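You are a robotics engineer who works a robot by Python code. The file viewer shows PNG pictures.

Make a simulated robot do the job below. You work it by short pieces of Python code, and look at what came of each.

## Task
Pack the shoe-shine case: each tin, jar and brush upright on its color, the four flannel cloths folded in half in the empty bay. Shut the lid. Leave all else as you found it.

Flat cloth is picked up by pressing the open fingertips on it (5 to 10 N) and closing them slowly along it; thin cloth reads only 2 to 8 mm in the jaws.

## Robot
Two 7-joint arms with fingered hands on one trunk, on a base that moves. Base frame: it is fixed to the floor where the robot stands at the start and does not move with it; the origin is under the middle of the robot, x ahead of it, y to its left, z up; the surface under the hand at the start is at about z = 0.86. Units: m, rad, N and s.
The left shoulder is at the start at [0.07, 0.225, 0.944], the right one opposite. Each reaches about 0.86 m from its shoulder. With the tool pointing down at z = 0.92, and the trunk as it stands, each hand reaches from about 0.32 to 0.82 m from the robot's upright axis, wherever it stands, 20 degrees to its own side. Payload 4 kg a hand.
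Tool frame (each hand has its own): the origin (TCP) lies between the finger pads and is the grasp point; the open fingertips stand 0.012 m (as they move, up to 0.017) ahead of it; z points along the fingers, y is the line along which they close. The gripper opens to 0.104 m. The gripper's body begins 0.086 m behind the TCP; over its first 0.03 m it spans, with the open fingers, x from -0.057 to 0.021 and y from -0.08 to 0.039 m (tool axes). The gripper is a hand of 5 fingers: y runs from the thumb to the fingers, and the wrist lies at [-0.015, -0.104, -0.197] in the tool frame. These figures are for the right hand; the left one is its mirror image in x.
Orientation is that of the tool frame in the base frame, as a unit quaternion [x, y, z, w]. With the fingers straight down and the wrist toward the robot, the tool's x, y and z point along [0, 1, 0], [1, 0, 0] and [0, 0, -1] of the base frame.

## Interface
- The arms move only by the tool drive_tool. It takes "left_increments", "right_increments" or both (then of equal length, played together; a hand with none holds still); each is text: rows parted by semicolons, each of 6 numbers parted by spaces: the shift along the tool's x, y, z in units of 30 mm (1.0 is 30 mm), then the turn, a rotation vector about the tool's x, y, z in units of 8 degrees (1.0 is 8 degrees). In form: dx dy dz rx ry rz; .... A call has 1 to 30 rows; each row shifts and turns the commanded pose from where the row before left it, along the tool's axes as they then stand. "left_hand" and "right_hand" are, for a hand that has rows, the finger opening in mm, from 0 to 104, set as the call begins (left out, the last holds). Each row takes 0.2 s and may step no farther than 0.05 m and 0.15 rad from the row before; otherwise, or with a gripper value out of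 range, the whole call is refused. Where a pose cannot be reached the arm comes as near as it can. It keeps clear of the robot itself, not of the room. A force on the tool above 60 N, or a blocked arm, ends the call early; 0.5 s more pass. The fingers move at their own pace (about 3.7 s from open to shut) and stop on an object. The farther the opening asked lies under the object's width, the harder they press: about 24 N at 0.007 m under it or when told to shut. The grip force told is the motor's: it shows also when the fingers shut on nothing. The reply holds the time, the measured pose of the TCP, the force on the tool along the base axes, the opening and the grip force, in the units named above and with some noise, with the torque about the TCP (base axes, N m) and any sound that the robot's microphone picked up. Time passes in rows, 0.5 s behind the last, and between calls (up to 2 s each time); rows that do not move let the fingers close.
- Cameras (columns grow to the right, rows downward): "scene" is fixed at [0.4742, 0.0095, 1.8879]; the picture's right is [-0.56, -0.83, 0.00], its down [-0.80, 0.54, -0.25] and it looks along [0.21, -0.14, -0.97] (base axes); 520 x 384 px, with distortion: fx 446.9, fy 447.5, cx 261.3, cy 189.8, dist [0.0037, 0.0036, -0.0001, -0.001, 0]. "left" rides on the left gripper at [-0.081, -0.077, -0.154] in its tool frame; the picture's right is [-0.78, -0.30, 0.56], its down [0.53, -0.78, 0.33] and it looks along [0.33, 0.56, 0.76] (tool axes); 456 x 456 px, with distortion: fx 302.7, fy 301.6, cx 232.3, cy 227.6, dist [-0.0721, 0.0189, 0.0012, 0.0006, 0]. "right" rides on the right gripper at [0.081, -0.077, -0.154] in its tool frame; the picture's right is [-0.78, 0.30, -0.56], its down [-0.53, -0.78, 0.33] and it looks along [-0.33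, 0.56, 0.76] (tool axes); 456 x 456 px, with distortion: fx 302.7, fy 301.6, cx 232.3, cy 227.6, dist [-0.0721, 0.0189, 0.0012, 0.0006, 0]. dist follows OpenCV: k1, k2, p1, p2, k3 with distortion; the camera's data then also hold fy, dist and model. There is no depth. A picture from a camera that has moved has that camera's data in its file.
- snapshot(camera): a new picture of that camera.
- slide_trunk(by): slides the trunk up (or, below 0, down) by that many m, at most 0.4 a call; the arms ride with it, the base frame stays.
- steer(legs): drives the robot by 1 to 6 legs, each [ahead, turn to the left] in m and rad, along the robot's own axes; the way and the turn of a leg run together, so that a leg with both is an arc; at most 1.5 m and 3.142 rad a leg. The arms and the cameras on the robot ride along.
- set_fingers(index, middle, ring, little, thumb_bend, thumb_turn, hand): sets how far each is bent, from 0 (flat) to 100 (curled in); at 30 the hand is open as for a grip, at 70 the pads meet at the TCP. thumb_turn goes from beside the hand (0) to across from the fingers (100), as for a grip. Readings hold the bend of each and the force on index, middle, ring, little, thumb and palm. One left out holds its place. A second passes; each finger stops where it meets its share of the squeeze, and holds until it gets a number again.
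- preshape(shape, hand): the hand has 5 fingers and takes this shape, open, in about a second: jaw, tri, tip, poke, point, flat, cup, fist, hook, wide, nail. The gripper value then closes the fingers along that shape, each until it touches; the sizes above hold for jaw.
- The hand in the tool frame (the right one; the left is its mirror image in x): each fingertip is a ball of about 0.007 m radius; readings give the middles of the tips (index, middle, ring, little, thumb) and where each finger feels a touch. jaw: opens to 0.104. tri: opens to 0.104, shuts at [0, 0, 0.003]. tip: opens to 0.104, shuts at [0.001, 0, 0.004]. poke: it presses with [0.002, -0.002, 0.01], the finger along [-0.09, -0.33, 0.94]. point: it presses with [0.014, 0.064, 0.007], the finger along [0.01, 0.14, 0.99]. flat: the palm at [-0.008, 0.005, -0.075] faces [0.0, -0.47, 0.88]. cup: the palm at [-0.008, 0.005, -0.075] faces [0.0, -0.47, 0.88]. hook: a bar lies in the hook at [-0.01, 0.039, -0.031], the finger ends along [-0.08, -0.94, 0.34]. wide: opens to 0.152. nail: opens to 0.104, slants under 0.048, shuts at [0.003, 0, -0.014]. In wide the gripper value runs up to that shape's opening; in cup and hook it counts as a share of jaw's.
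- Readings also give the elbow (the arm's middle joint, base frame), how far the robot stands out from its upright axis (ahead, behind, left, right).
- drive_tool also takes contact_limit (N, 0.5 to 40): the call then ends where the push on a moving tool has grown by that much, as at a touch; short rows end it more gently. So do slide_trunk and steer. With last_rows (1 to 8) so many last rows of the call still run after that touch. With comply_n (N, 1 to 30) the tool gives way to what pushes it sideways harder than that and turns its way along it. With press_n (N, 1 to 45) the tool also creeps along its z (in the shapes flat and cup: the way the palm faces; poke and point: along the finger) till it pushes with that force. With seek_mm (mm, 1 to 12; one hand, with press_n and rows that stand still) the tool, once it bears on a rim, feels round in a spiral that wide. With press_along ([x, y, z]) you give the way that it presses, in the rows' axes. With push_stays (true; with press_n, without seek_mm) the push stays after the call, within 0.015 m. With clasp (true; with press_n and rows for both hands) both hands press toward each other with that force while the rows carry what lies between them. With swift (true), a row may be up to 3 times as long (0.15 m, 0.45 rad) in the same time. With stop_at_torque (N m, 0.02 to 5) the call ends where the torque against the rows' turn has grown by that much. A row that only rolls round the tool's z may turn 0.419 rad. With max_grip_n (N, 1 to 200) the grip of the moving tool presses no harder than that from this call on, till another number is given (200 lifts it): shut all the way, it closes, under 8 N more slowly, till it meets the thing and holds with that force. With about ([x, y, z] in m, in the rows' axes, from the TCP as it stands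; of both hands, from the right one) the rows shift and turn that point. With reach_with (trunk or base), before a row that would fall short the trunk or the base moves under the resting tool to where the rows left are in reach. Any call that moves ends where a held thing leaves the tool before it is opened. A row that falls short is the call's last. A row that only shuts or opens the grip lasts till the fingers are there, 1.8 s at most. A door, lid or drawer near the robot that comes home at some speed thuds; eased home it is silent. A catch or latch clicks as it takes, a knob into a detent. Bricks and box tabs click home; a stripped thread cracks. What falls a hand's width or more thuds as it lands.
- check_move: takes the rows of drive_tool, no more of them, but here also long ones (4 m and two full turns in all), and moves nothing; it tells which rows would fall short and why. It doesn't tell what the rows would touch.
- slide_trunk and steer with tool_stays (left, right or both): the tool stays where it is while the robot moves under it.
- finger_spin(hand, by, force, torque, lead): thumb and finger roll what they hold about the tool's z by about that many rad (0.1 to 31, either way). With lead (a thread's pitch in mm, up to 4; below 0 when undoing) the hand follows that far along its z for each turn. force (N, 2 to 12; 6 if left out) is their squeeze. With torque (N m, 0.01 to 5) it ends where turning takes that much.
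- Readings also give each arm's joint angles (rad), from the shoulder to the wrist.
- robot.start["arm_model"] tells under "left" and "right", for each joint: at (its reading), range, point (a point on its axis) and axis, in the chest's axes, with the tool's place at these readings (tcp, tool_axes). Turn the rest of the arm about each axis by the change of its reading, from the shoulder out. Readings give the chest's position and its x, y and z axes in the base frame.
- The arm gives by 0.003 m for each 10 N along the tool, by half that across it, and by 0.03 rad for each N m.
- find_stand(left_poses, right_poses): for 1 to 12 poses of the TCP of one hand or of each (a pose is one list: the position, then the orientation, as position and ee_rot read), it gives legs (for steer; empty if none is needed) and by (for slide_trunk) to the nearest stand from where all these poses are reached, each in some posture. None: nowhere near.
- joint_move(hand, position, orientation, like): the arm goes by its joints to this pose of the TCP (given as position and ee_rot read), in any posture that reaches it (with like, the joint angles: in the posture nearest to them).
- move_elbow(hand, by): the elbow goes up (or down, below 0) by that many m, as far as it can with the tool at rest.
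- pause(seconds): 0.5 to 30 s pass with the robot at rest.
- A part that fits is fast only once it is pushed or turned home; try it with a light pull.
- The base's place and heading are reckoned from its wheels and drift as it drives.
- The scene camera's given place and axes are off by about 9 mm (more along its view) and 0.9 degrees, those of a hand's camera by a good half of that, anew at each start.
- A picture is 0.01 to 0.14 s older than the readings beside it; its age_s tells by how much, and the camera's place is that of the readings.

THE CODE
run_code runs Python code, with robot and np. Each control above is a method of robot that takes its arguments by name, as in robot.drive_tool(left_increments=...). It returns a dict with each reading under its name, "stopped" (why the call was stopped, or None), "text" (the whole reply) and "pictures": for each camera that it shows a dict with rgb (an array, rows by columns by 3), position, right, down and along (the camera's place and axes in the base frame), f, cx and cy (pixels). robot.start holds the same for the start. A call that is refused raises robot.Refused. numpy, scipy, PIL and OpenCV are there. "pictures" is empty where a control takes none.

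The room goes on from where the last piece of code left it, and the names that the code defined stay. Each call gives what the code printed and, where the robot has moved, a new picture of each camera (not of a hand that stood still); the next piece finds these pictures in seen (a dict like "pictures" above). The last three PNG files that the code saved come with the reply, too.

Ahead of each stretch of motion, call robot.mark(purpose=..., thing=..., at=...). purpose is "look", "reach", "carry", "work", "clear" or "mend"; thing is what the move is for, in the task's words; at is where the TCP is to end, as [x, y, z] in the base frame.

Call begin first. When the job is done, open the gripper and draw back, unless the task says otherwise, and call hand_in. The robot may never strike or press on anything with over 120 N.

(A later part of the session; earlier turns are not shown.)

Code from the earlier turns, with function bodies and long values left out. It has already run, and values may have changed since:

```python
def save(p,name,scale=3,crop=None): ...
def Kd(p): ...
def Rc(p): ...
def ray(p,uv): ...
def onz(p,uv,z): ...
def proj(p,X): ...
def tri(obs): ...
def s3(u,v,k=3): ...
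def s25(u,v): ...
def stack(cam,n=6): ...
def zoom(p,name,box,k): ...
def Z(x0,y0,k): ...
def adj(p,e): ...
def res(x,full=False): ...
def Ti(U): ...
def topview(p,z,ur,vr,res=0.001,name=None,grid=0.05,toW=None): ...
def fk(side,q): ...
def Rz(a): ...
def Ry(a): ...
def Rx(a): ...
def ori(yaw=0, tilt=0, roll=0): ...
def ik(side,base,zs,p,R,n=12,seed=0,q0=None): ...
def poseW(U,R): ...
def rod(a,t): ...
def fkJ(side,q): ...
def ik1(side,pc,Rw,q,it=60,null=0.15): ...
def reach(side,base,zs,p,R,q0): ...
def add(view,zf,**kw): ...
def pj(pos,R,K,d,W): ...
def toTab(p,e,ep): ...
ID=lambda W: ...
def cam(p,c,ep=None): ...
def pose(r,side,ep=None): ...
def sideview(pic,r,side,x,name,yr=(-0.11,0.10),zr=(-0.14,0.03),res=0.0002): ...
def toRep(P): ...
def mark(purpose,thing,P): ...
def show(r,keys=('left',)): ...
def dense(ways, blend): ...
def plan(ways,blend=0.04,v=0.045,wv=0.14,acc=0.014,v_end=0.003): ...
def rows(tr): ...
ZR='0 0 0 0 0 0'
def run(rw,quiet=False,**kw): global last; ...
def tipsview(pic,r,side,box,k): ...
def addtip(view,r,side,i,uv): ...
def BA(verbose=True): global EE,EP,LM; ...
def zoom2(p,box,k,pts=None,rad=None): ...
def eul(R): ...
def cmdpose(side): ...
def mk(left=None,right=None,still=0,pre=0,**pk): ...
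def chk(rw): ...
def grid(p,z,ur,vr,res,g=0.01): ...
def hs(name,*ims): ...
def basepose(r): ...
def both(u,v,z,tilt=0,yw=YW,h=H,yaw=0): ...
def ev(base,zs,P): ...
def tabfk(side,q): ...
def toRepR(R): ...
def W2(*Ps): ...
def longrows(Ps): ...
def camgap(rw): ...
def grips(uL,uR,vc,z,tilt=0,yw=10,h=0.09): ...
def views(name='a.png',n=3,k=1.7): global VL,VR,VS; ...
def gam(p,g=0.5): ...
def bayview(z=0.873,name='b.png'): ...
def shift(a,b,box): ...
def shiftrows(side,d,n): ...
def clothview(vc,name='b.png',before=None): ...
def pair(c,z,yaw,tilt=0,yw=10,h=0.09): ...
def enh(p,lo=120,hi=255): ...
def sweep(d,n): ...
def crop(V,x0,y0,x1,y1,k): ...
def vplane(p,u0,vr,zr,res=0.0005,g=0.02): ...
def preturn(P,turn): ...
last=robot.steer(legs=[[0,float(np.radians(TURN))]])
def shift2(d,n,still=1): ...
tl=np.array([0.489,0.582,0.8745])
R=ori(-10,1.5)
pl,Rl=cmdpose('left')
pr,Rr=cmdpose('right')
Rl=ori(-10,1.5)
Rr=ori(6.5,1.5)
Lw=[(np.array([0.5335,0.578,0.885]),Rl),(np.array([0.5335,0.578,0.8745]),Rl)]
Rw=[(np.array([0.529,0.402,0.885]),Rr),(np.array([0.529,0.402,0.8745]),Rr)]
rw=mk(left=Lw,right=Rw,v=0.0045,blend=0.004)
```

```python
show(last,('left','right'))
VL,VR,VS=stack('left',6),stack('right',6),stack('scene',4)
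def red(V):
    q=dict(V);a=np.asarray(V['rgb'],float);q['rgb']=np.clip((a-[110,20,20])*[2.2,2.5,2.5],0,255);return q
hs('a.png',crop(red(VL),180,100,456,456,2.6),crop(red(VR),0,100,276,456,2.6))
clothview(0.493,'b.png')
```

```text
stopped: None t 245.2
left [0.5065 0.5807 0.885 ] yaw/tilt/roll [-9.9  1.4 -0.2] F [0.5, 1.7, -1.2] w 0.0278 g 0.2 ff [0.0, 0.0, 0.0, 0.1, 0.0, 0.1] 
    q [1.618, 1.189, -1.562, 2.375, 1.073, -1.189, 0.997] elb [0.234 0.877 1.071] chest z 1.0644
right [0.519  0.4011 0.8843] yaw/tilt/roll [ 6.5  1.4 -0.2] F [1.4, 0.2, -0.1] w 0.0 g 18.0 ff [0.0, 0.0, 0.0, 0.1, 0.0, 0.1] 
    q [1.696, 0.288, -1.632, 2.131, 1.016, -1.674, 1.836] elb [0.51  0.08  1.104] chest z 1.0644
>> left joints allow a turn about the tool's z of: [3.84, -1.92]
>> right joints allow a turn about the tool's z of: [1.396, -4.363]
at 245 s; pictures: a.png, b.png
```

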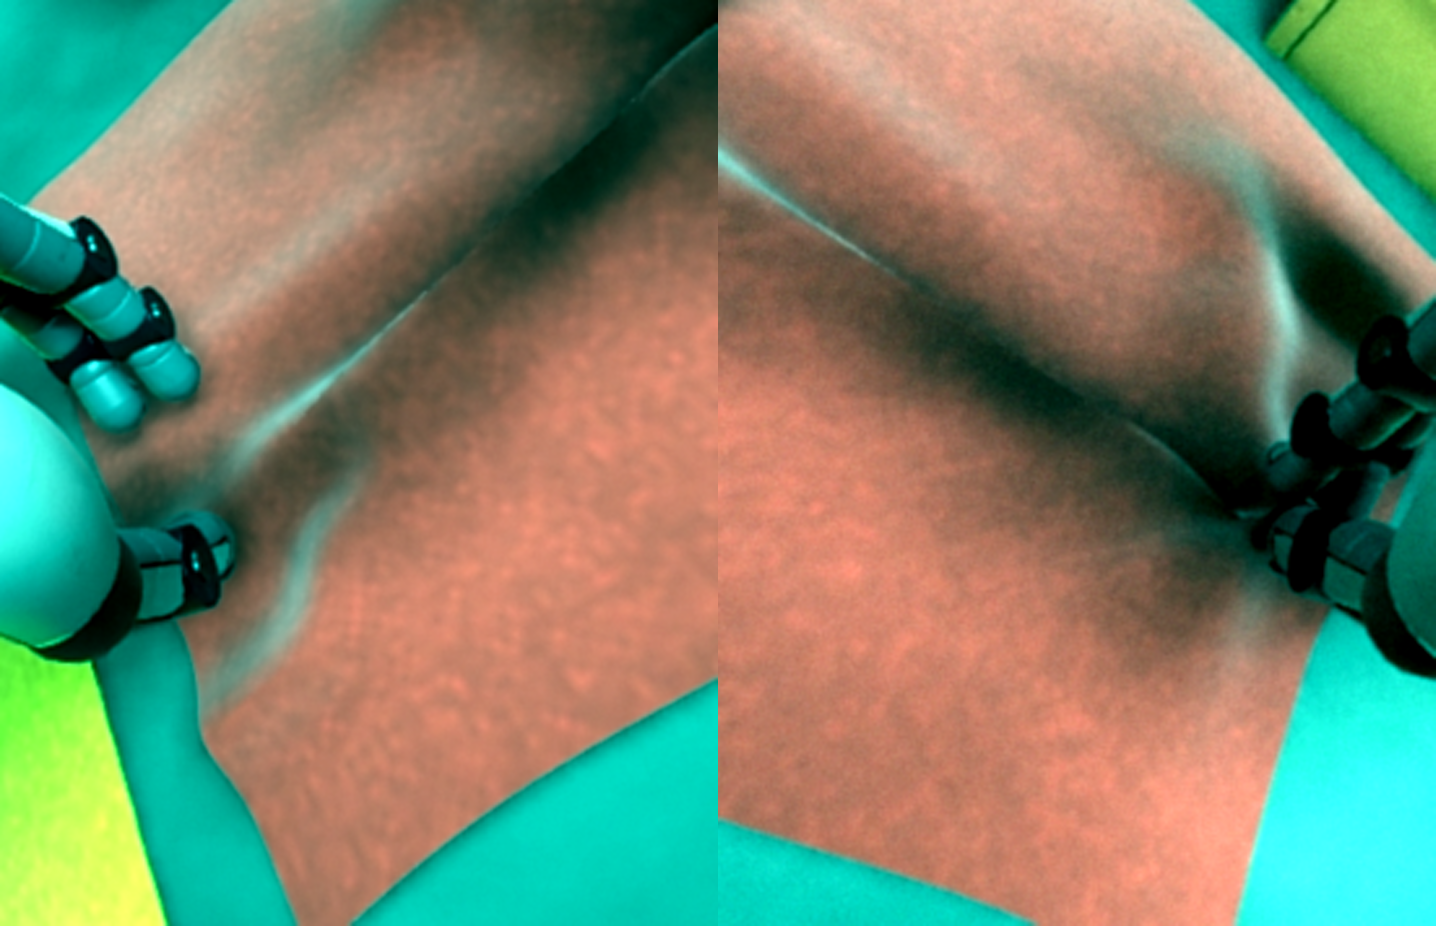

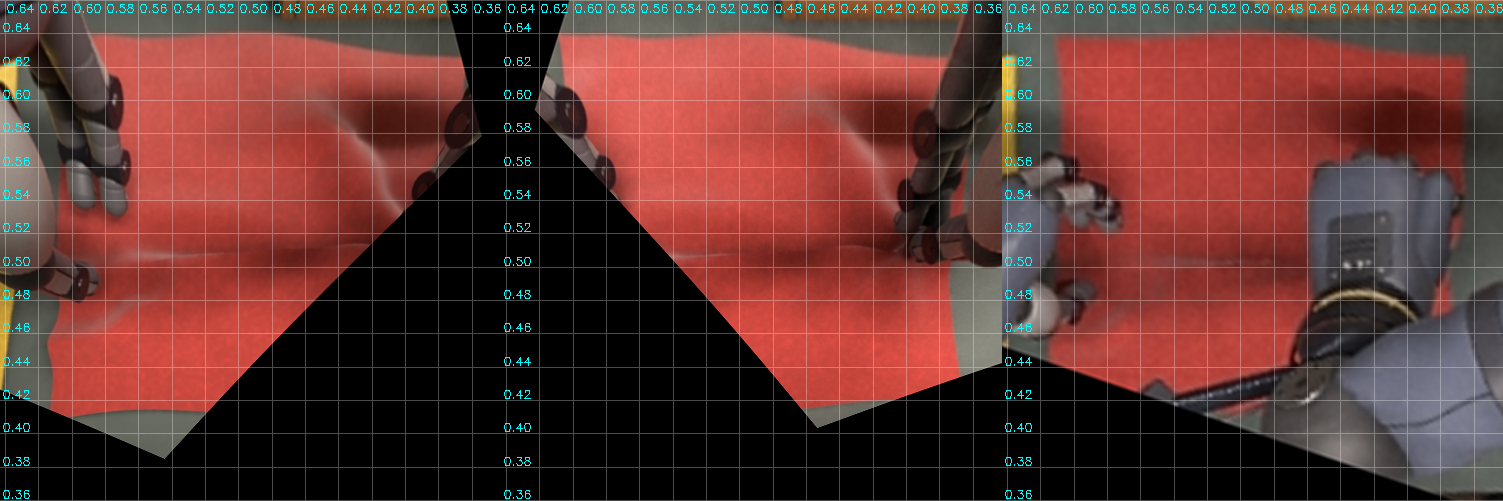

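```python
Rl=ori(-11.5,1.5);Rr=ori(8,1.5)
Lw=[(np.array([0.527,0.581,0.887]),Rl),(np.array([0.528,0.581,0.8745]),Rl)]
Rw=[(np.array([0.529,0.3995,0.887]),Rr),(np.array([0.529,0.3995,0.8745]),Rr)]
rw=mk(left=Lw,right=Rw,v=0.0045,blend=0.004)
print(len(rw['left']),camgap(rw))
mark('mend','red flannel cloth',Lw[-1][0])
run(rw,quiet=True,left_hand=54,right_hand=49);print(last['stopped'])
run({'left':[ZR]*5,'right':[ZR]*5},press_n=7.5)
print(last['left_fingertips'],last['right_fingertips'],last['left_mean force'],last['right_mean force'])
views('a.png');clothview(0.493,'b.png')
```

```text
7 0.048
None
stopped: None t 248.7
left [0.5266 0.5807 0.8724] yaw/tilt/roll [-11.6   1.2   0.3] F [0.9, 0.8, 6.8] w 0.0528 g 0.1 ff [0.0, 0.0, 0.1, 0.0, 0.0, 0.0] 
    q [1.58, 1.147, -1.571, 2.299, 1.051, -1.147, 0.944] elb [0.247 0.872 1.066] chest z 1.0644
right [0.5284 0.3996 0.8732] yaw/tilt/roll [7.9 1.3 0.4] F [1.4, 0.8, 7.7] w 0.0487 g 0.0 ff [0.0, 0.1, 0.1, 0.0, 0.0, 0.0] 
    q [1.667, 0.318, -1.648, 2.119, 0.972, -1.621, 1.791] elb [0.509 0.071 1.094] chest z 1.0644
>> left joints allow a turn about the tool's z of: [3.84, -1.92]
>> right joints allow a turn about the tool's z of: [1.396, -4.363]
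[[-0.0086, 0.0339, 0.0049], [0.0091, 0.0343, 0.003], [0.0254, -0.007, -0.0545], [0.0359, -0.0076, -0.0615], [0.0009, -0.0344, 0.0036]] [[0.0084, 0.0329, 0.004], [-0.009, 0.0313, 0.003], [-0.0255, -0.0071, -0.0551], [-0.0362, -0.0075, -0.0615], [-0.0001, -0.0316, 0.0026]] [1.04, 0.82, 5.74] [1.1, 0.36, 6.62]
at 249 s; pictures: scene, right, left, a.png, b.png
```

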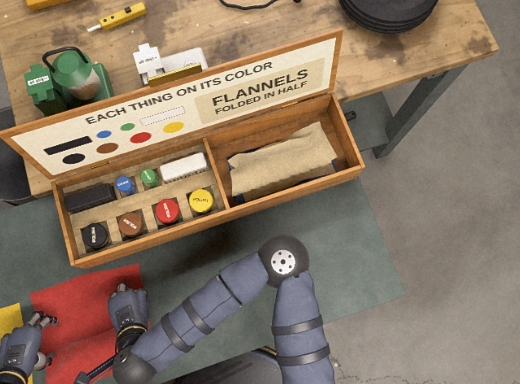

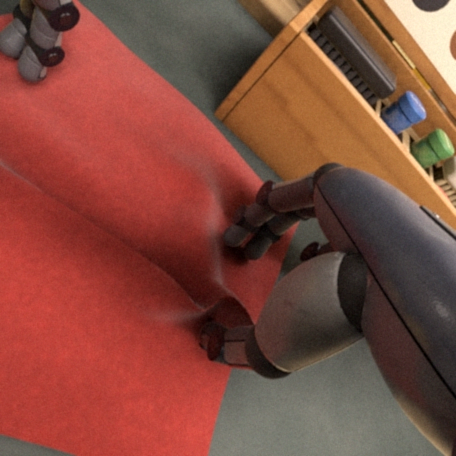

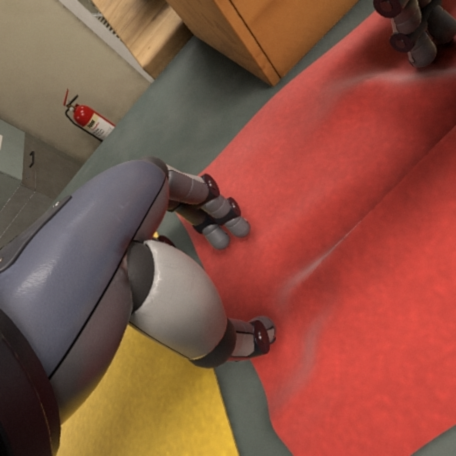

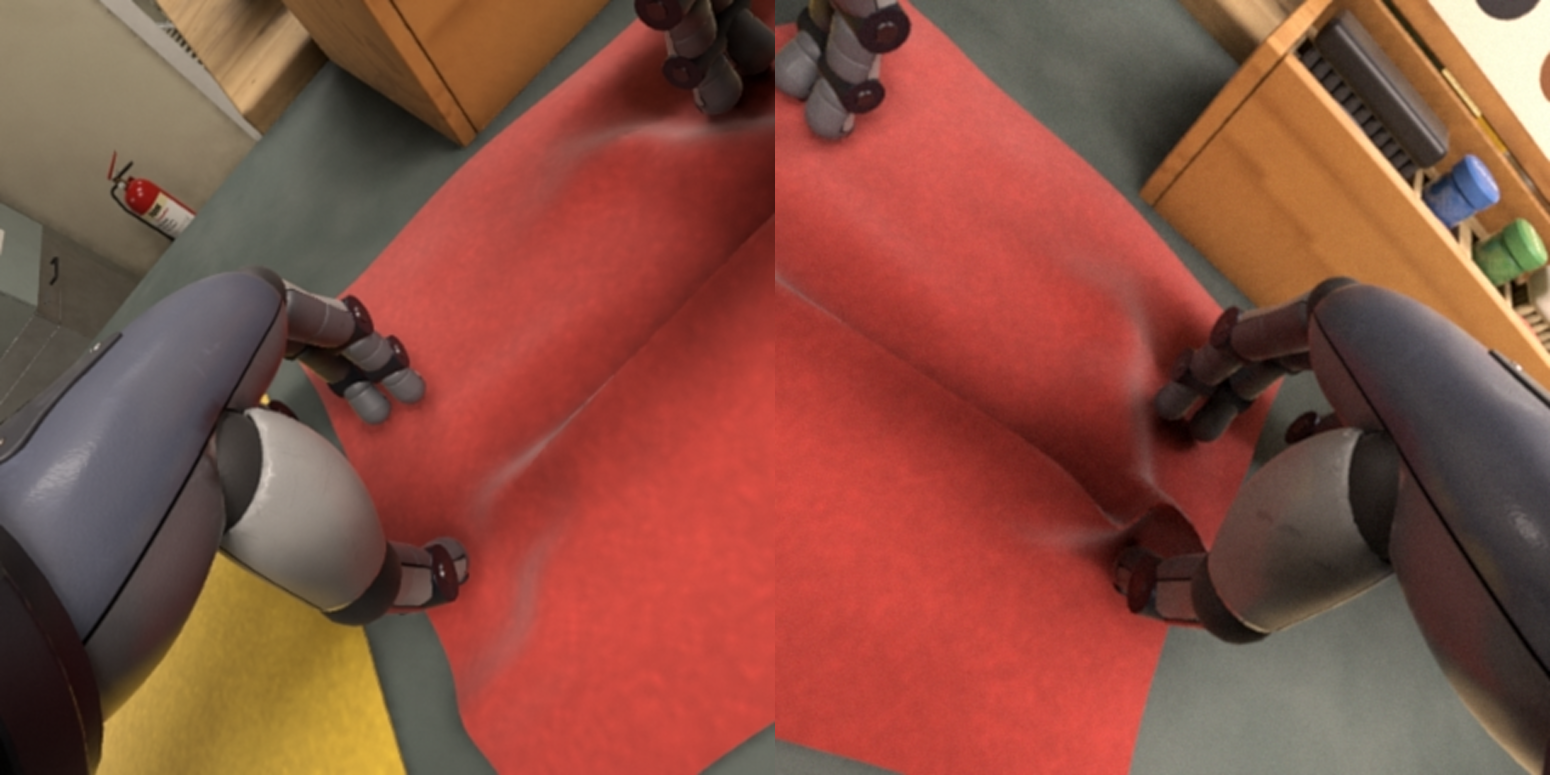

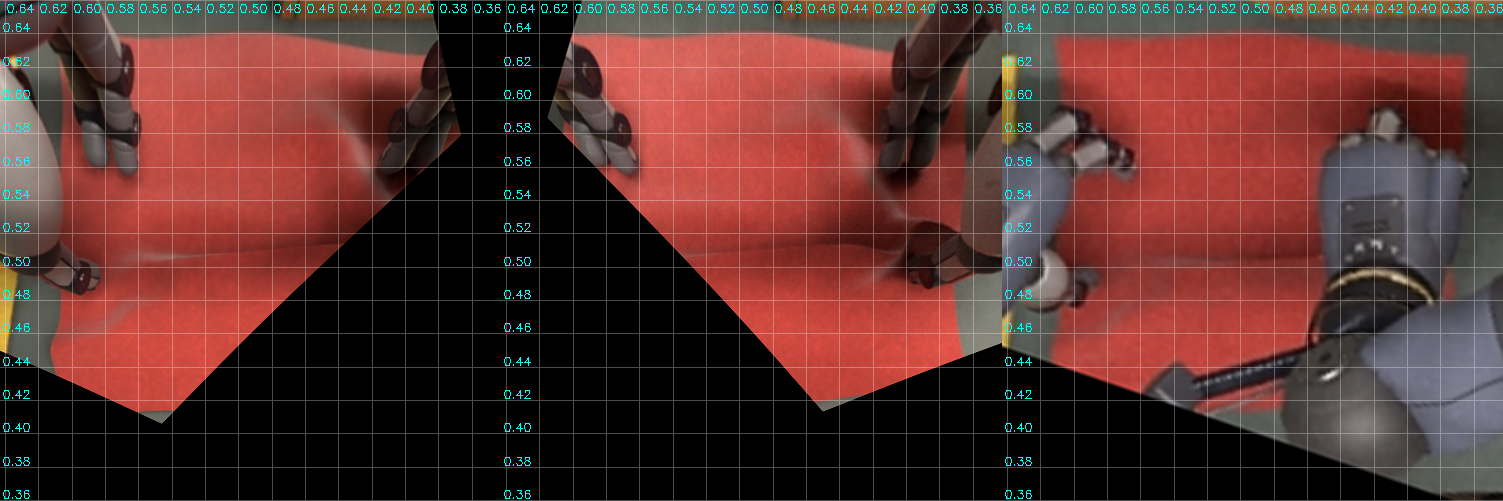

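```python
mark('work','red flannel cloth',[0.543,0.581,0.872])
run({'left':shiftrows('left',[0.015,0,0],5)+[ZR],'right':shiftrows('right',[0.011,0,0],5)+[ZR]},left_hand=28,right_hand=28,press_n=8,max_grip_n=18)
print(last['left_fingertips'],last['right_fingertips'])
views('a.png');clothview(0.493,'b.png')
```

```text
stopped: None t 250.4
left [0.5418 0.5803 0.8705] yaw/tilt/roll [-11.6   1.5   0.3] F [2.3, -0.9, 3.2] w 0.0182 g 4.7 ff [0.0, 0.0, 0.0, 0.0, 0.1, 0.0] 
    q [1.569, 1.117, -1.569, 2.248, 1.045, -1.131, 0.929] elb [0.257 0.868 1.064] chest z 1.0645
right [0.54   0.4006 0.8701] yaw/tilt/roll [7.9 1.8 0.5] F [0.7, 1.2, 11.0] w 0.0168 g 1.2 ff [0.0, 0.1, 0.0, 0.1, 0.0, 0.0] 
    q [1.658, 0.323, -1.658, 2.093, 0.946, -1.6, 1.77] elb [0.51  0.069 1.091] chest z 1.0645
>> left joints allow a turn about the tool's z of: [3.665, -2.094]
>> right joints allow a turn about the tool's z of: [1.745, -4.363]
[[-0.0076, 0.0104, 0.0028], [0.0081, 0.0084, 0.0021], [0.0251, -0.0071, -0.0593], [0.0362, -0.0076, -0.0656], [-0.001, -0.0112, 0.0005]] [[0.0083, 0.0096, 0.0024], [-0.009, 0.0114, 0.0016], [-0.0246, -0.006, -0.0622], [-0.0372, -0.0055, -0.0686], [0.0015, -0.0086, 0.0002]]
at 250 s; pictures: scene, right, left, a.png, b.png
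```

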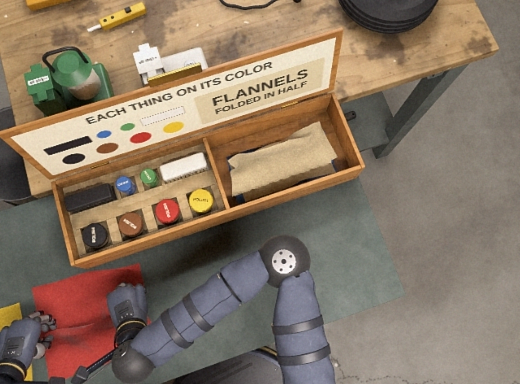

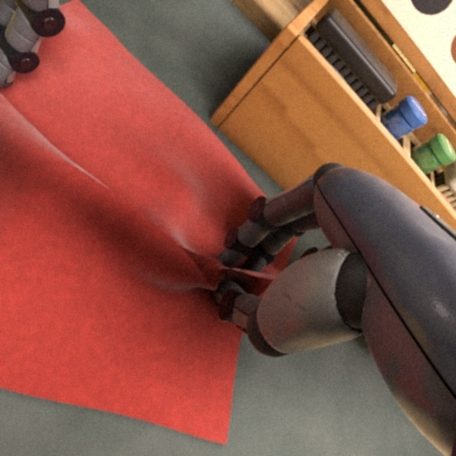

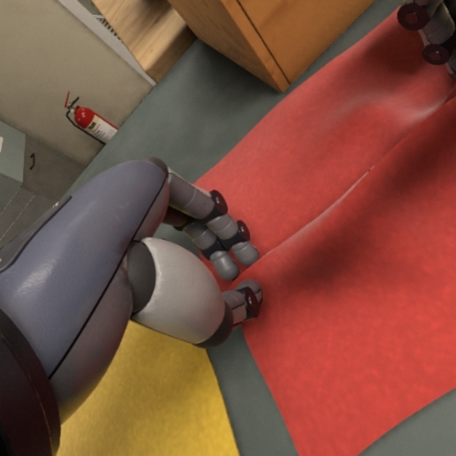

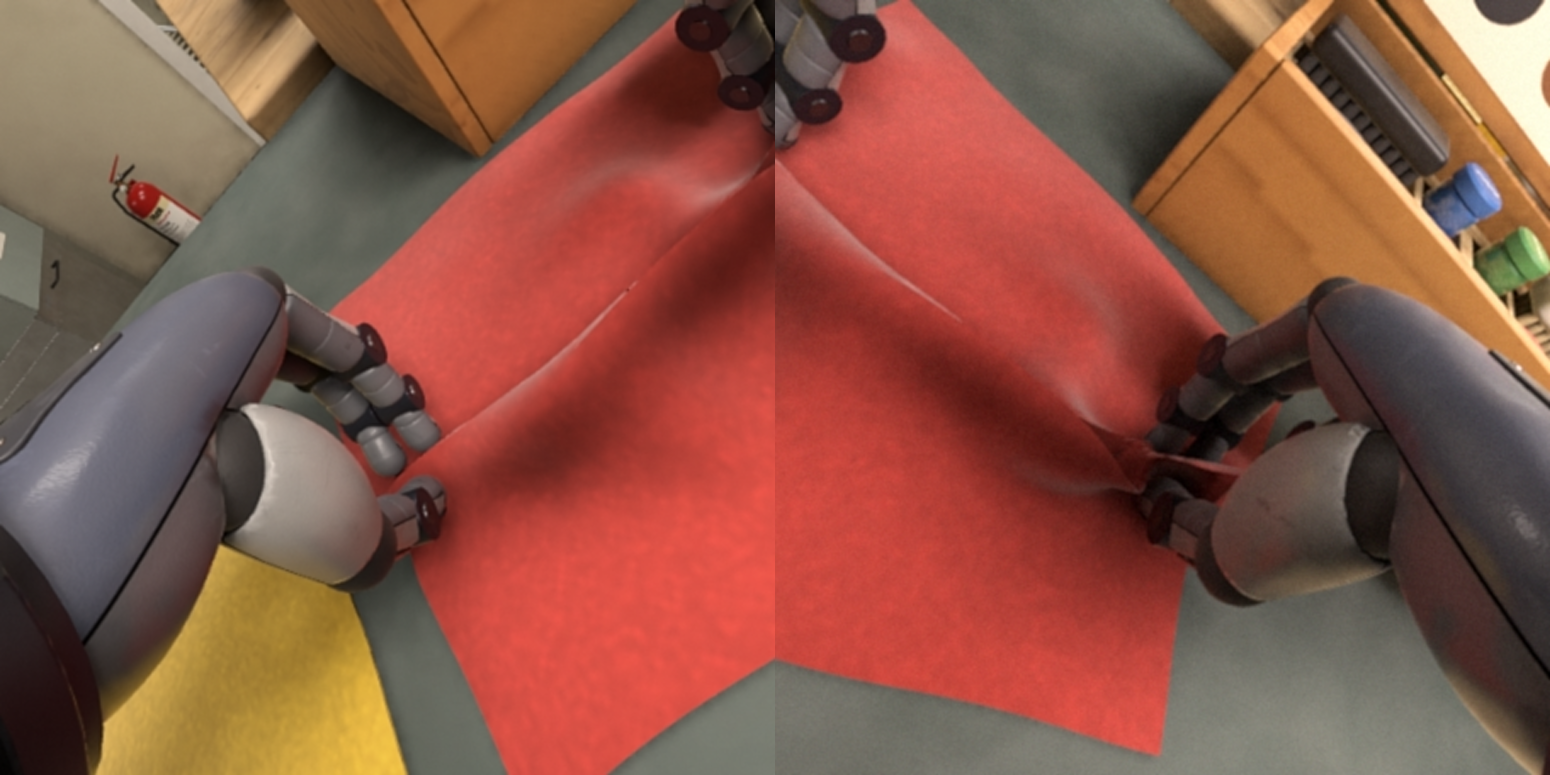

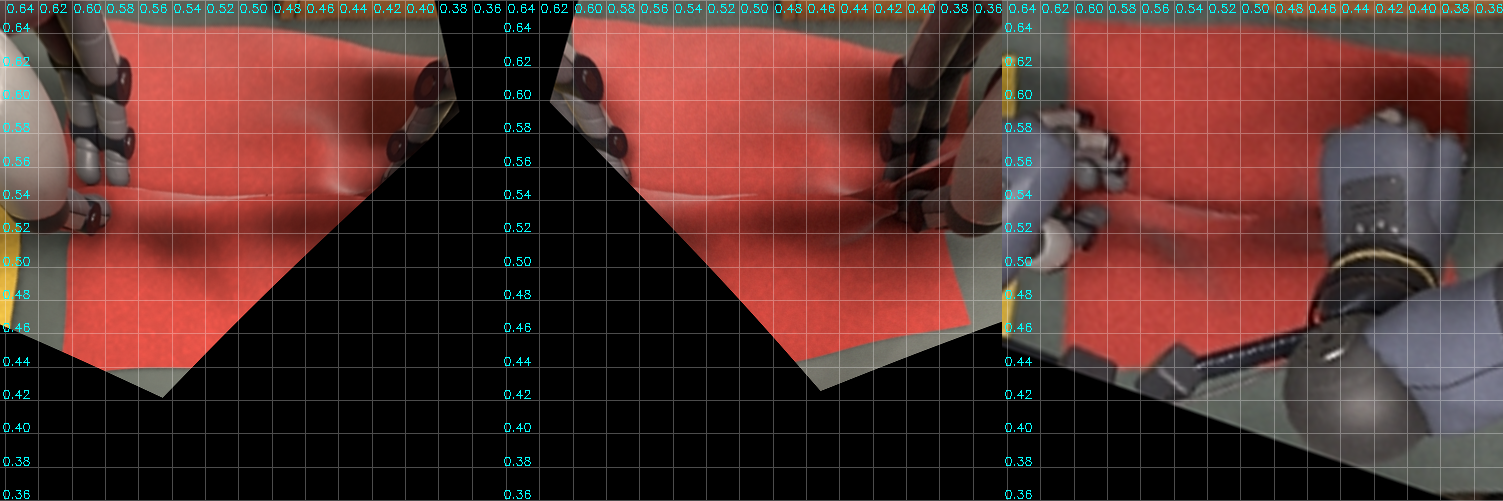

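```python
mark('work','red flannel cloth',[0.543,0.581,0.872])
run({'left':shiftrows('left',[0.003,0,0],3)+[ZR]*2,'right':shiftrows('right',[0.003,0,0],3)+[ZR]*2},left_hand=0,right_hand=0,press_n=5.5,max_grip_n=18)
print(last['left_fingertips'],last['right_fingertips'])
pl,Rl=cmdpose('left');pr,Rr=cmdpose('right')
L1=(np.array([pl[0],pl[1],0.915]),Rl);R1=(np.array([pr[0],pr[1],0.915]),Rr)
rw=mk(left=[L1],right=[R1],v=0.009)
mark('carry','red flannel cloth',L1[0])
run(rw)
views('a.png');clothview(0.493,'b.png')
```

```text
stopped: None t 252.0
left [0.5443 0.5807 0.8727] yaw/tilt/roll [-11.4   1.5   0.3] F [0.2, -0.7, 8.3] w 0.0019 g 18.1 ff [0.0, 0.1, 0.0, 0.0, 0.1, 0.0] 
    q [1.573, 1.112, -1.566, 2.238, 1.056, -1.133, 0.922] elb [0.258 0.868 1.065] chest z 1.0645
right [0.5409 0.4003 0.8708] yaw/tilt/roll [8.1 1.8 0.2] F [-0.8, 3.2, 6.1] w 0.0094 g 17.9 ff [0.1, 0.0, 0.0, 0.1, 0.0, 0.0] 
    q [1.66, 0.325, -1.656, 2.087, 0.951, -1.599, 1.759] elb [0.51  0.069 1.091] chest z 1.0645
>> left joints allow a turn about the tool's z of: [3.665, -2.094]
>> right joints allow a turn about the tool's z of: [1.571, -4.363]
[[-0.0087, 0.0045, 0.004], [0.0079, 0.0031, 0.0034], [0.0249, -0.0038, -0.0655], [0.0372, -0.0056, -0.0702], [-0.0018, -0.0096, 0.0015]] [[0.0079, 0.0092, 0.0032], [-0.0084, 0.0092, 0.0019], [-0.0249, -0.0055, -0.0646], [-0.037, -0.0047, -0.0701], [0.0018, -0.0057, -0.0004]]
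stopped: None t 254.4
left [0.5453 0.5813 0.9149] yaw/tilt/roll [-11.6   1.4   0.3] F [2.0, -0.1, 0.1] w 0.0005 g 18.3 ff [0.0, 0.0, 0.0, 0.0, 0.0, 0.0] 
    q [1.649, 1.107, -1.497, 2.225, 1.185, -1.21, 0.874] elb [0.259 0.867 1.079] chest z 1.0644
right [0.5431 0.3994 0.915 ] yaw/tilt/roll [8.1 1.6 0.1] F [2.1, 0.3, -1.8] w 0.0041 g 18.4 ff [0.1, 0.0, 0.1, 0.1, 0.0, 0.0] 
    q [1.724, 0.33, -1.567, 2.075, 1.058, -1.646, 1.705] elb [0.506 0.066 1.114] chest z 1.0644
>> left joints allow a turn about the tool's z of: [3.665, -2.443]
>> right joints allow a turn about the tool's z of: [1.92, -4.189]
at 254 s; pictures: scene, right, left, a.png, b.png
```

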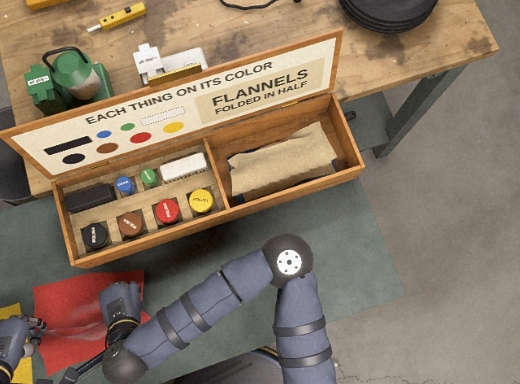

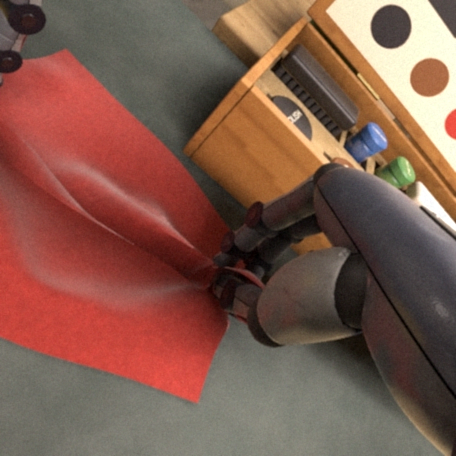

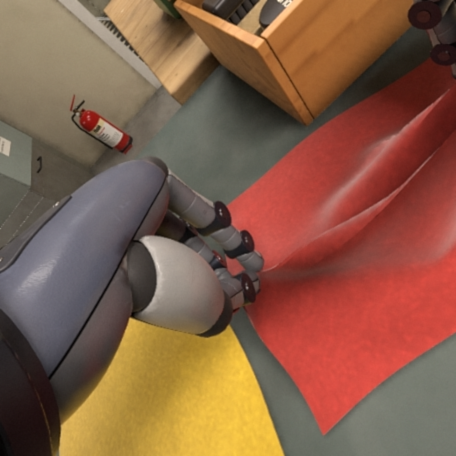

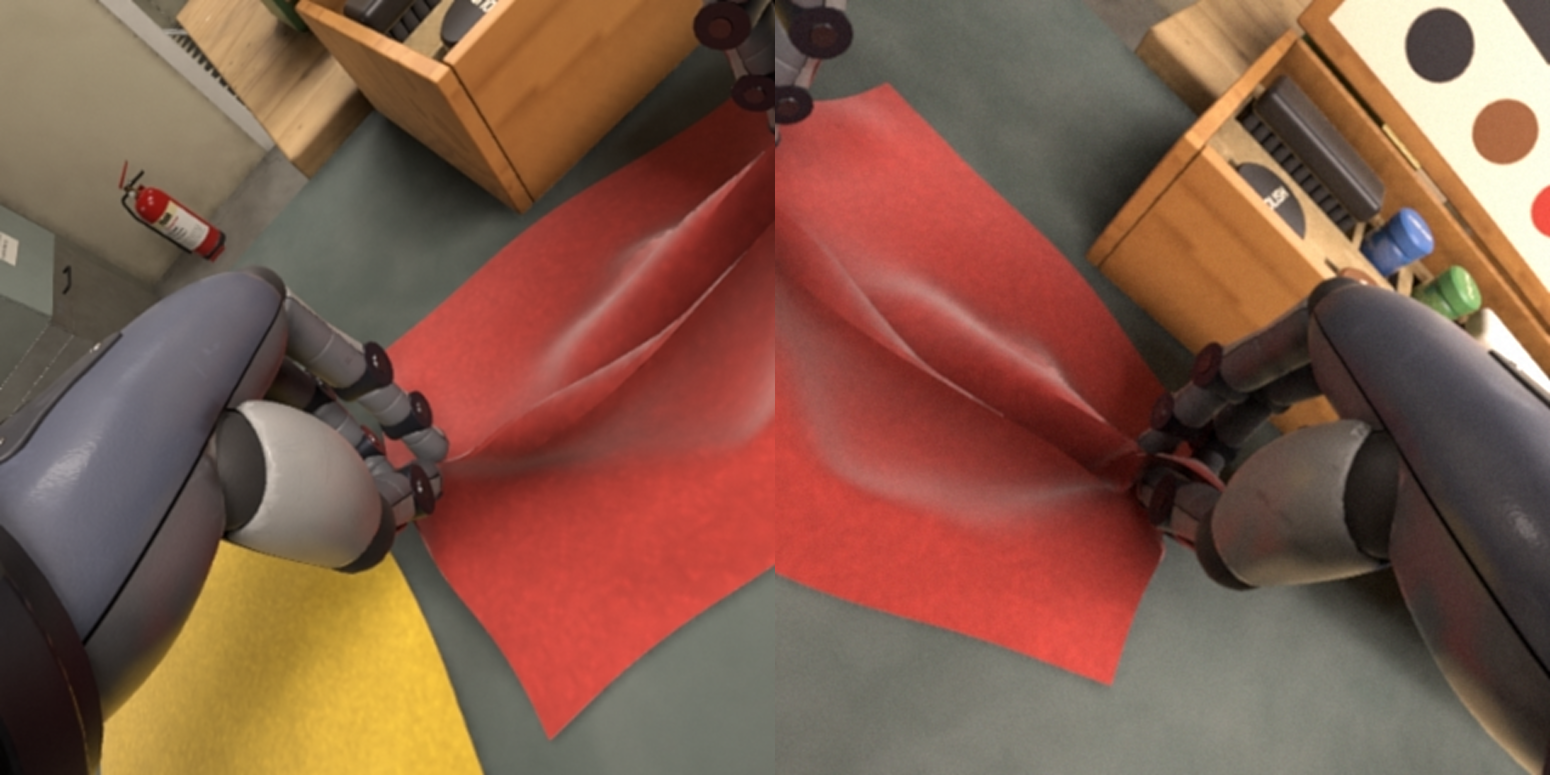

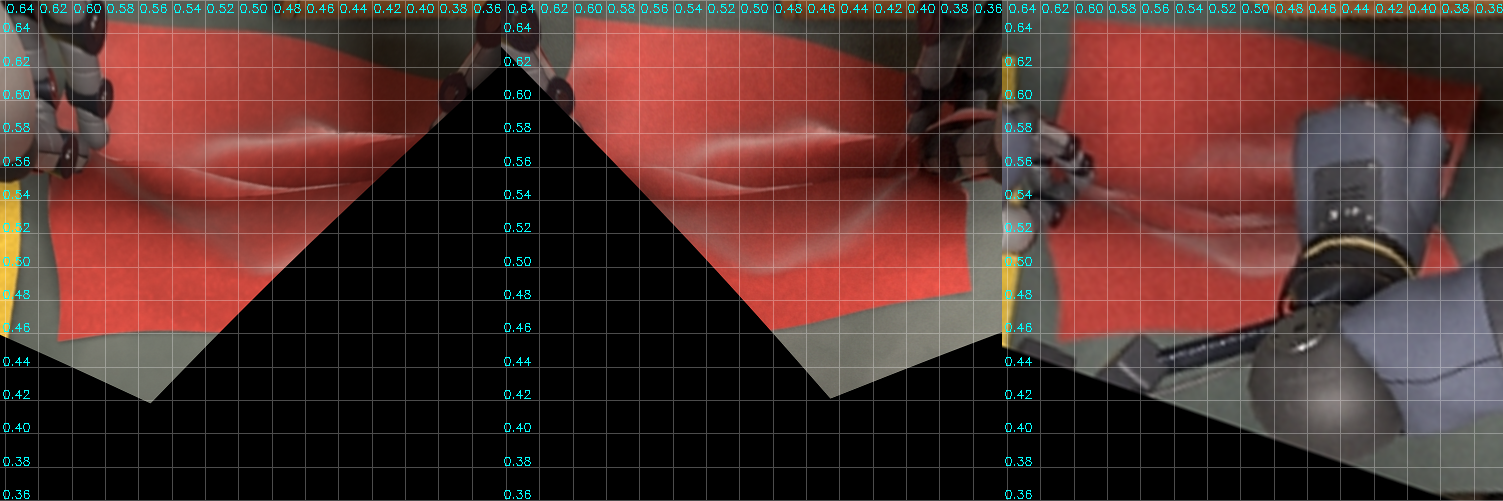

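```python
Lw=[(np.array([0.545,0.581,0.96]),ori(-11.5,1)),(np.array([0.545,0.578,1.095]),ori(-11,0))]
Rw=[(np.array([0.543,0.400,0.94]),ori(8,1)),(np.array([0.543,0.400,1.06]),ori(9,0))]
rw=mk(left=Lw,right=Rw,v=0.024,acc=0.006,blend=0.02)
chk(rw);print(camgap(rw))
mark('carry','red flannel cloth',Lw[-1][0])
run(rw)
views('a.png')
b=basepose(last);print(b)
```

```text
12 rows; ['every row is in reach']
0.053
stopped: None t 257.3
left [0.5439 0.5776 1.0947] yaw/tilt/roll [-10.9  -0.    0. ] F [0.3, 1.0, 0.6] w 0.0005 g 17.8 ff [0.0, 0.0, 0.0, 0.0, 0.0, 0.0] 
    q [1.974, 0.946, -1.299, 1.955, 1.588, -1.55, 0.74] elb [0.287 0.84  1.151] chest z 1.0644
right [0.5429 0.4002 1.0607] yaw/tilt/roll [ 8.8  0.1 -0.1] F [0.5, 1.0, -2.3] w 0.0036 g 18.0 ff [0.0, 0.0, 0.0, 0.0, 0.0, 0.0] 
    q [1.957, 0.312, -1.347, 1.88, 1.374, -1.758, 1.492] elb [0.486 0.069 1.189] chest z 1.0644
>> left joints allow a turn about the tool's z of: [2.269, -2.618]
>> right joints allow a turn about the tool's z of: [1.745, -2.967]
[0.0828 0.3289 6.8668]
at 257 s; pictures: scene, right, left, a.png
```

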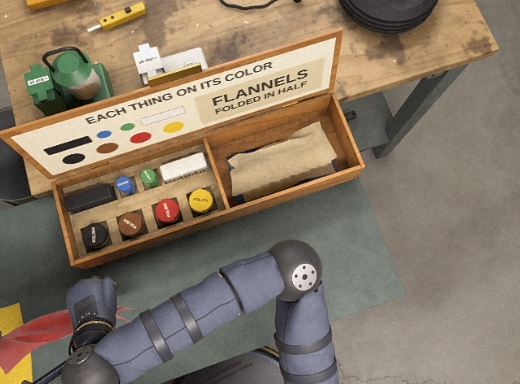

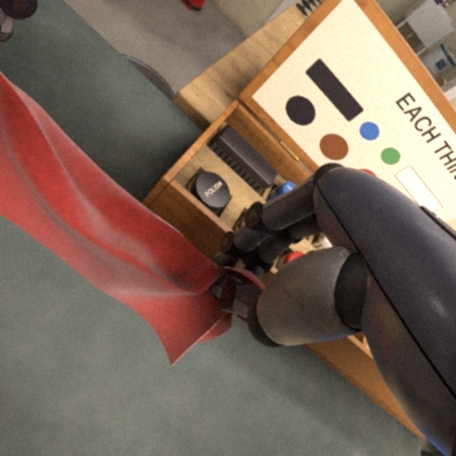

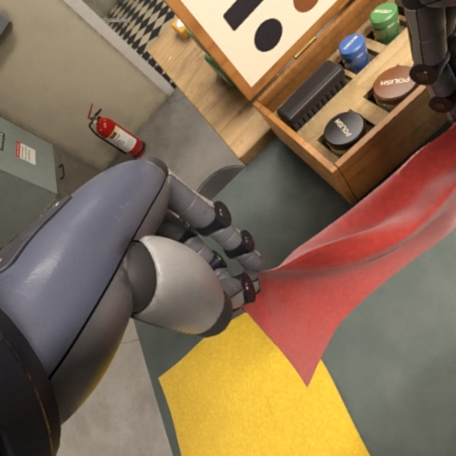

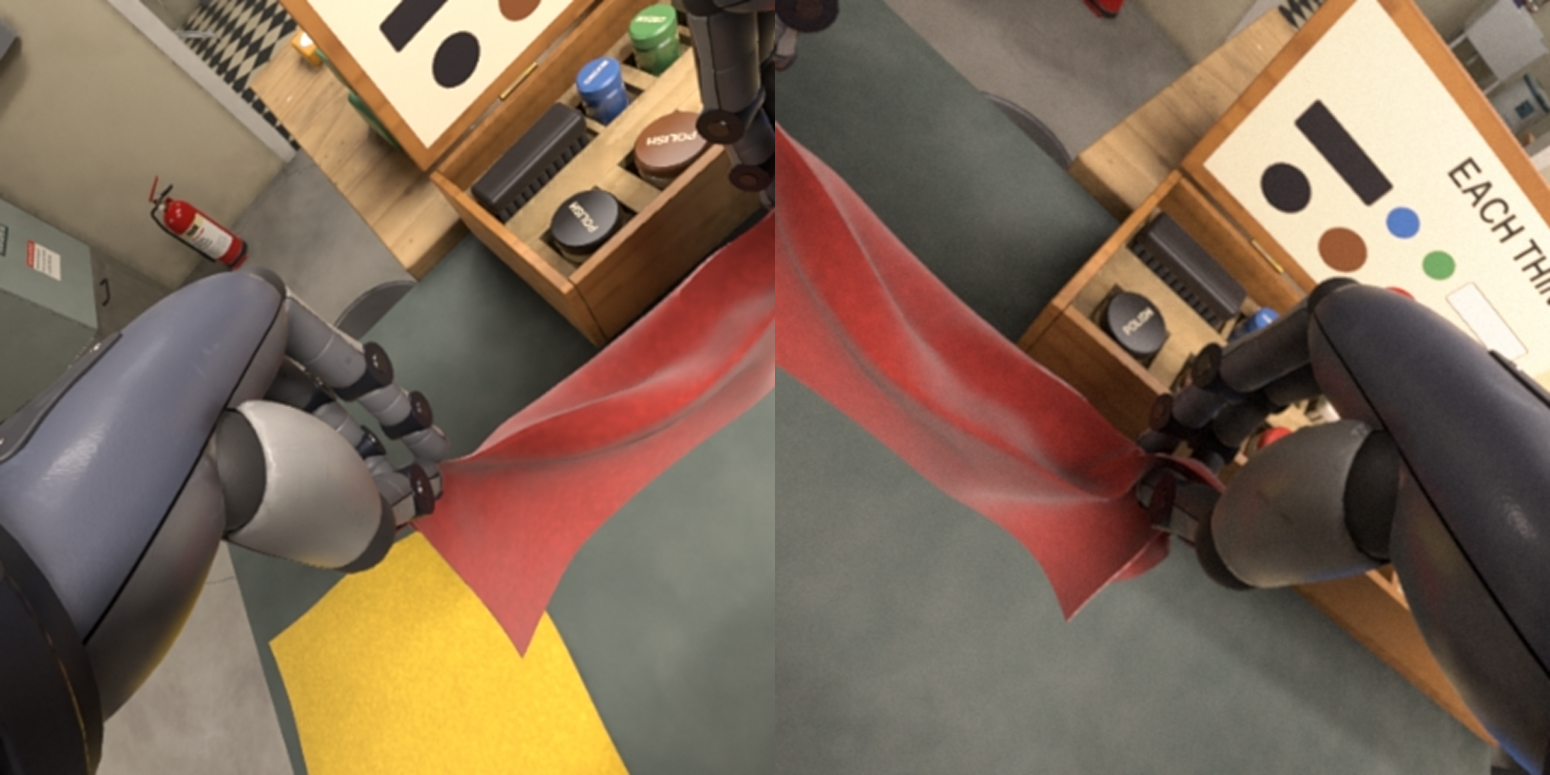

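```python
YV=cam(VL,'l')
mark('carry','red flannel cloth',[0.607,0.375,1.095])
last=robot.steer(legs=[[0,float(np.radians(-24.5))]])
show(last,('left','right'));print(basepose(last))
views('a.png')
hs('b.png',grid(YV,0.8615,(0.34,0.68),(0.6,0.94),0.0005,0.02),grid(cam(VS,'s',0),0.8615,(0.34,0.68),(0.6,0.94),0.0005,0.02))
rr=((0.62,0.87),(0.10,0.52))
hs('c.png',*[grid(cam(V,c,ep),0.949,*rr,0.0008,0.02) for V,c,ep in ((VL,'l',None),(VR,'r',None),(VS,'s',0))])
```

```text
stopped: None t 259.4
left [0.6055 0.3665 1.0945] yaw/tilt/roll [-35.4  -0.    0. ] F [0.2, -0.1, -0.4] w 0.0005 g 18.0 ff [0.0, 0.0, 0.1, 0.0, 0.0, 0.0] 
    q [1.972, 0.946, -1.299, 1.953, 1.588, -1.55, 0.738] elb [0.48  0.712 1.151] chest z 1.0643
right [0.5307 0.2052 1.0597] yaw/tilt/roll [-15.5  -0.    0. ] F [1.2, 0.7, -1.6] w 0.0034 g 18.1 ff [0.0, 0.1, 0.0, 0.1, 0.0, 0.0] 
    q [1.955, 0.312, -1.347, 1.883, 1.374, -1.758, 1.494] elb [ 0.342 -0.072  1.188] chest z 1.0643
[  0.0849   0.3327 -17.7704]
at 260 s; pictures: scene, right, left, a.png, b.png, c.png
```

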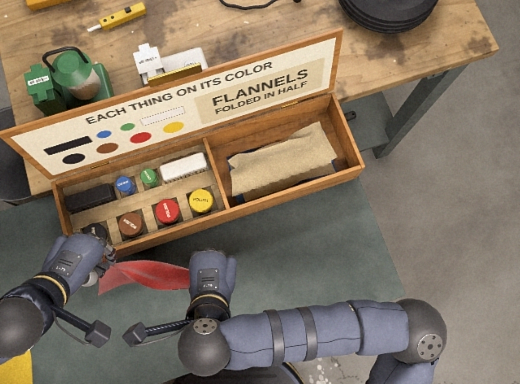

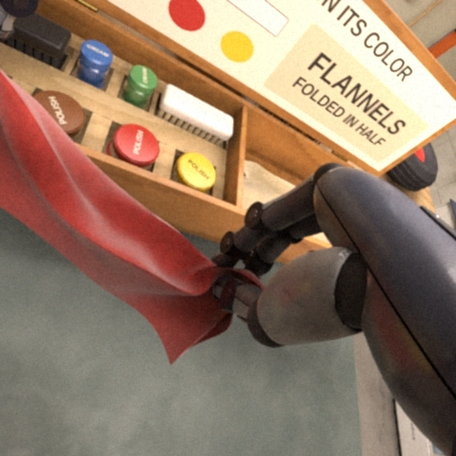

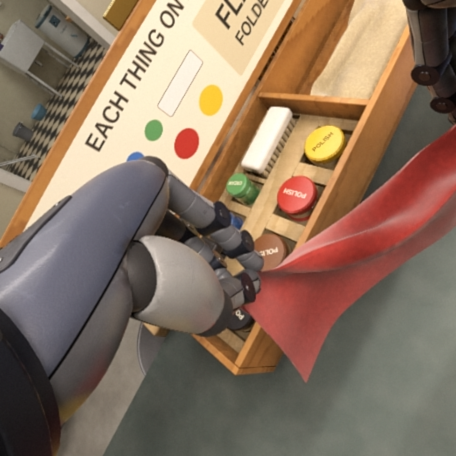

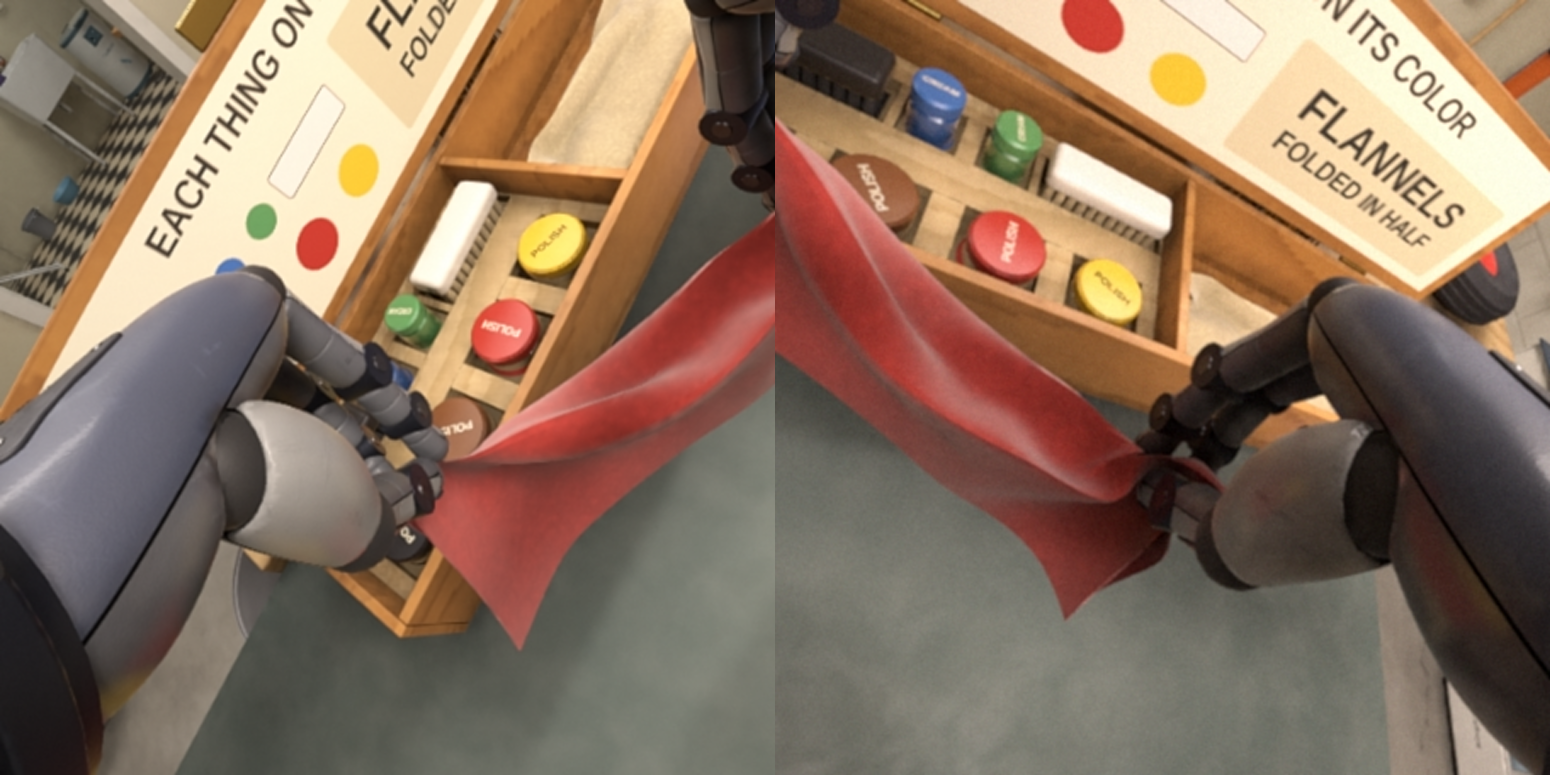

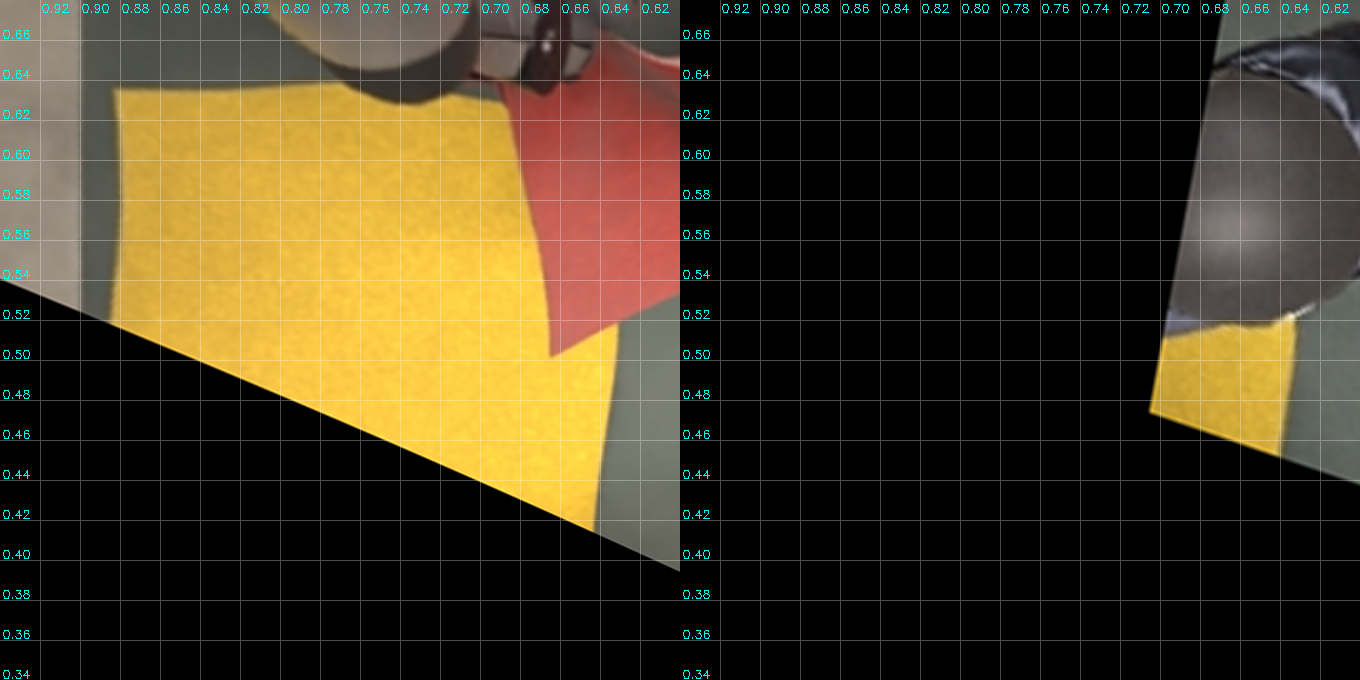

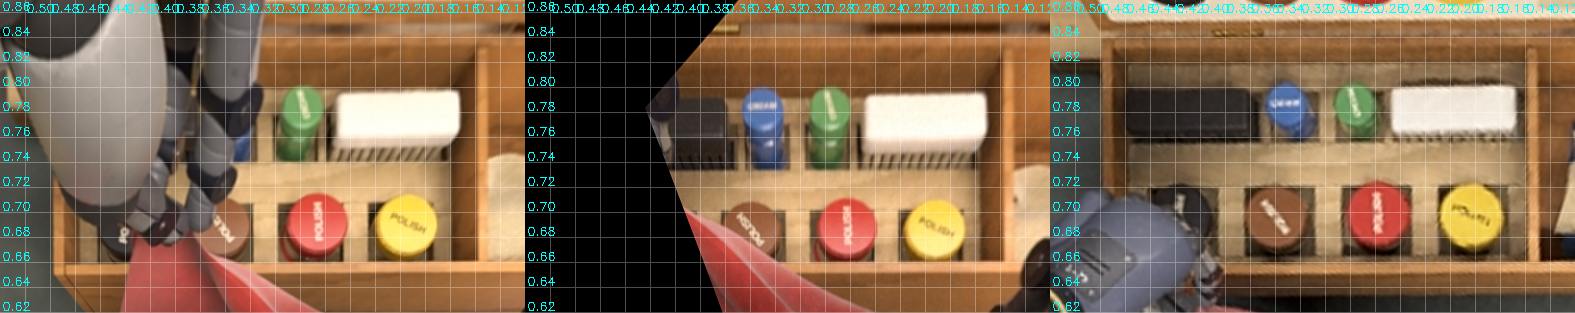

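```python
CL,CR,CS=cam(VL,'l'),cam(VR,'r'),cam(VS,'s',0)
zoom(VS,'a.png',(80,235,240,325),8)
print(tri([(CL,(520/1.7-.2,650/1.7-.2)),(CS,(98.5,294.5))]))
for z in (0.97,0.98,0.99,1.0,1.01): print(z,onz(CR,((1065-775)/1.7,620/1.7),z).round(3),onz(CL,(520/1.7,650/1.7),z).round(3))
def stag(uL,zL,uR,zR,vc,tilt=0,yw=10,h=0.089,tr=None):
    return {'left':(np.array([uL,vc+h,zL]),ori(-yw,tilt)),'right':(np.array([uR,vc-h,zR]),ori(yw,tilt if tr is None else tr))}
```

```text
(array([0.5684, 0.4213, 0.9987]), [0.0008, 0.0008])
0.97 [0.484 0.199 0.97 ] [0.576 0.43  0.97 ]
0.98 [0.484 0.204 0.98 ] [0.574 0.427 0.98 ]
0.99 [0.483 0.208 0.99 ] [0.571 0.425 0.99 ]
1.0 [0.483 0.212 1.   ] [0.568 0.422 1.   ]
1.01 [0.483 0.216 1.01 ] [0.565 0.419 1.01 ]
at 260 s; pictures: a.png
```

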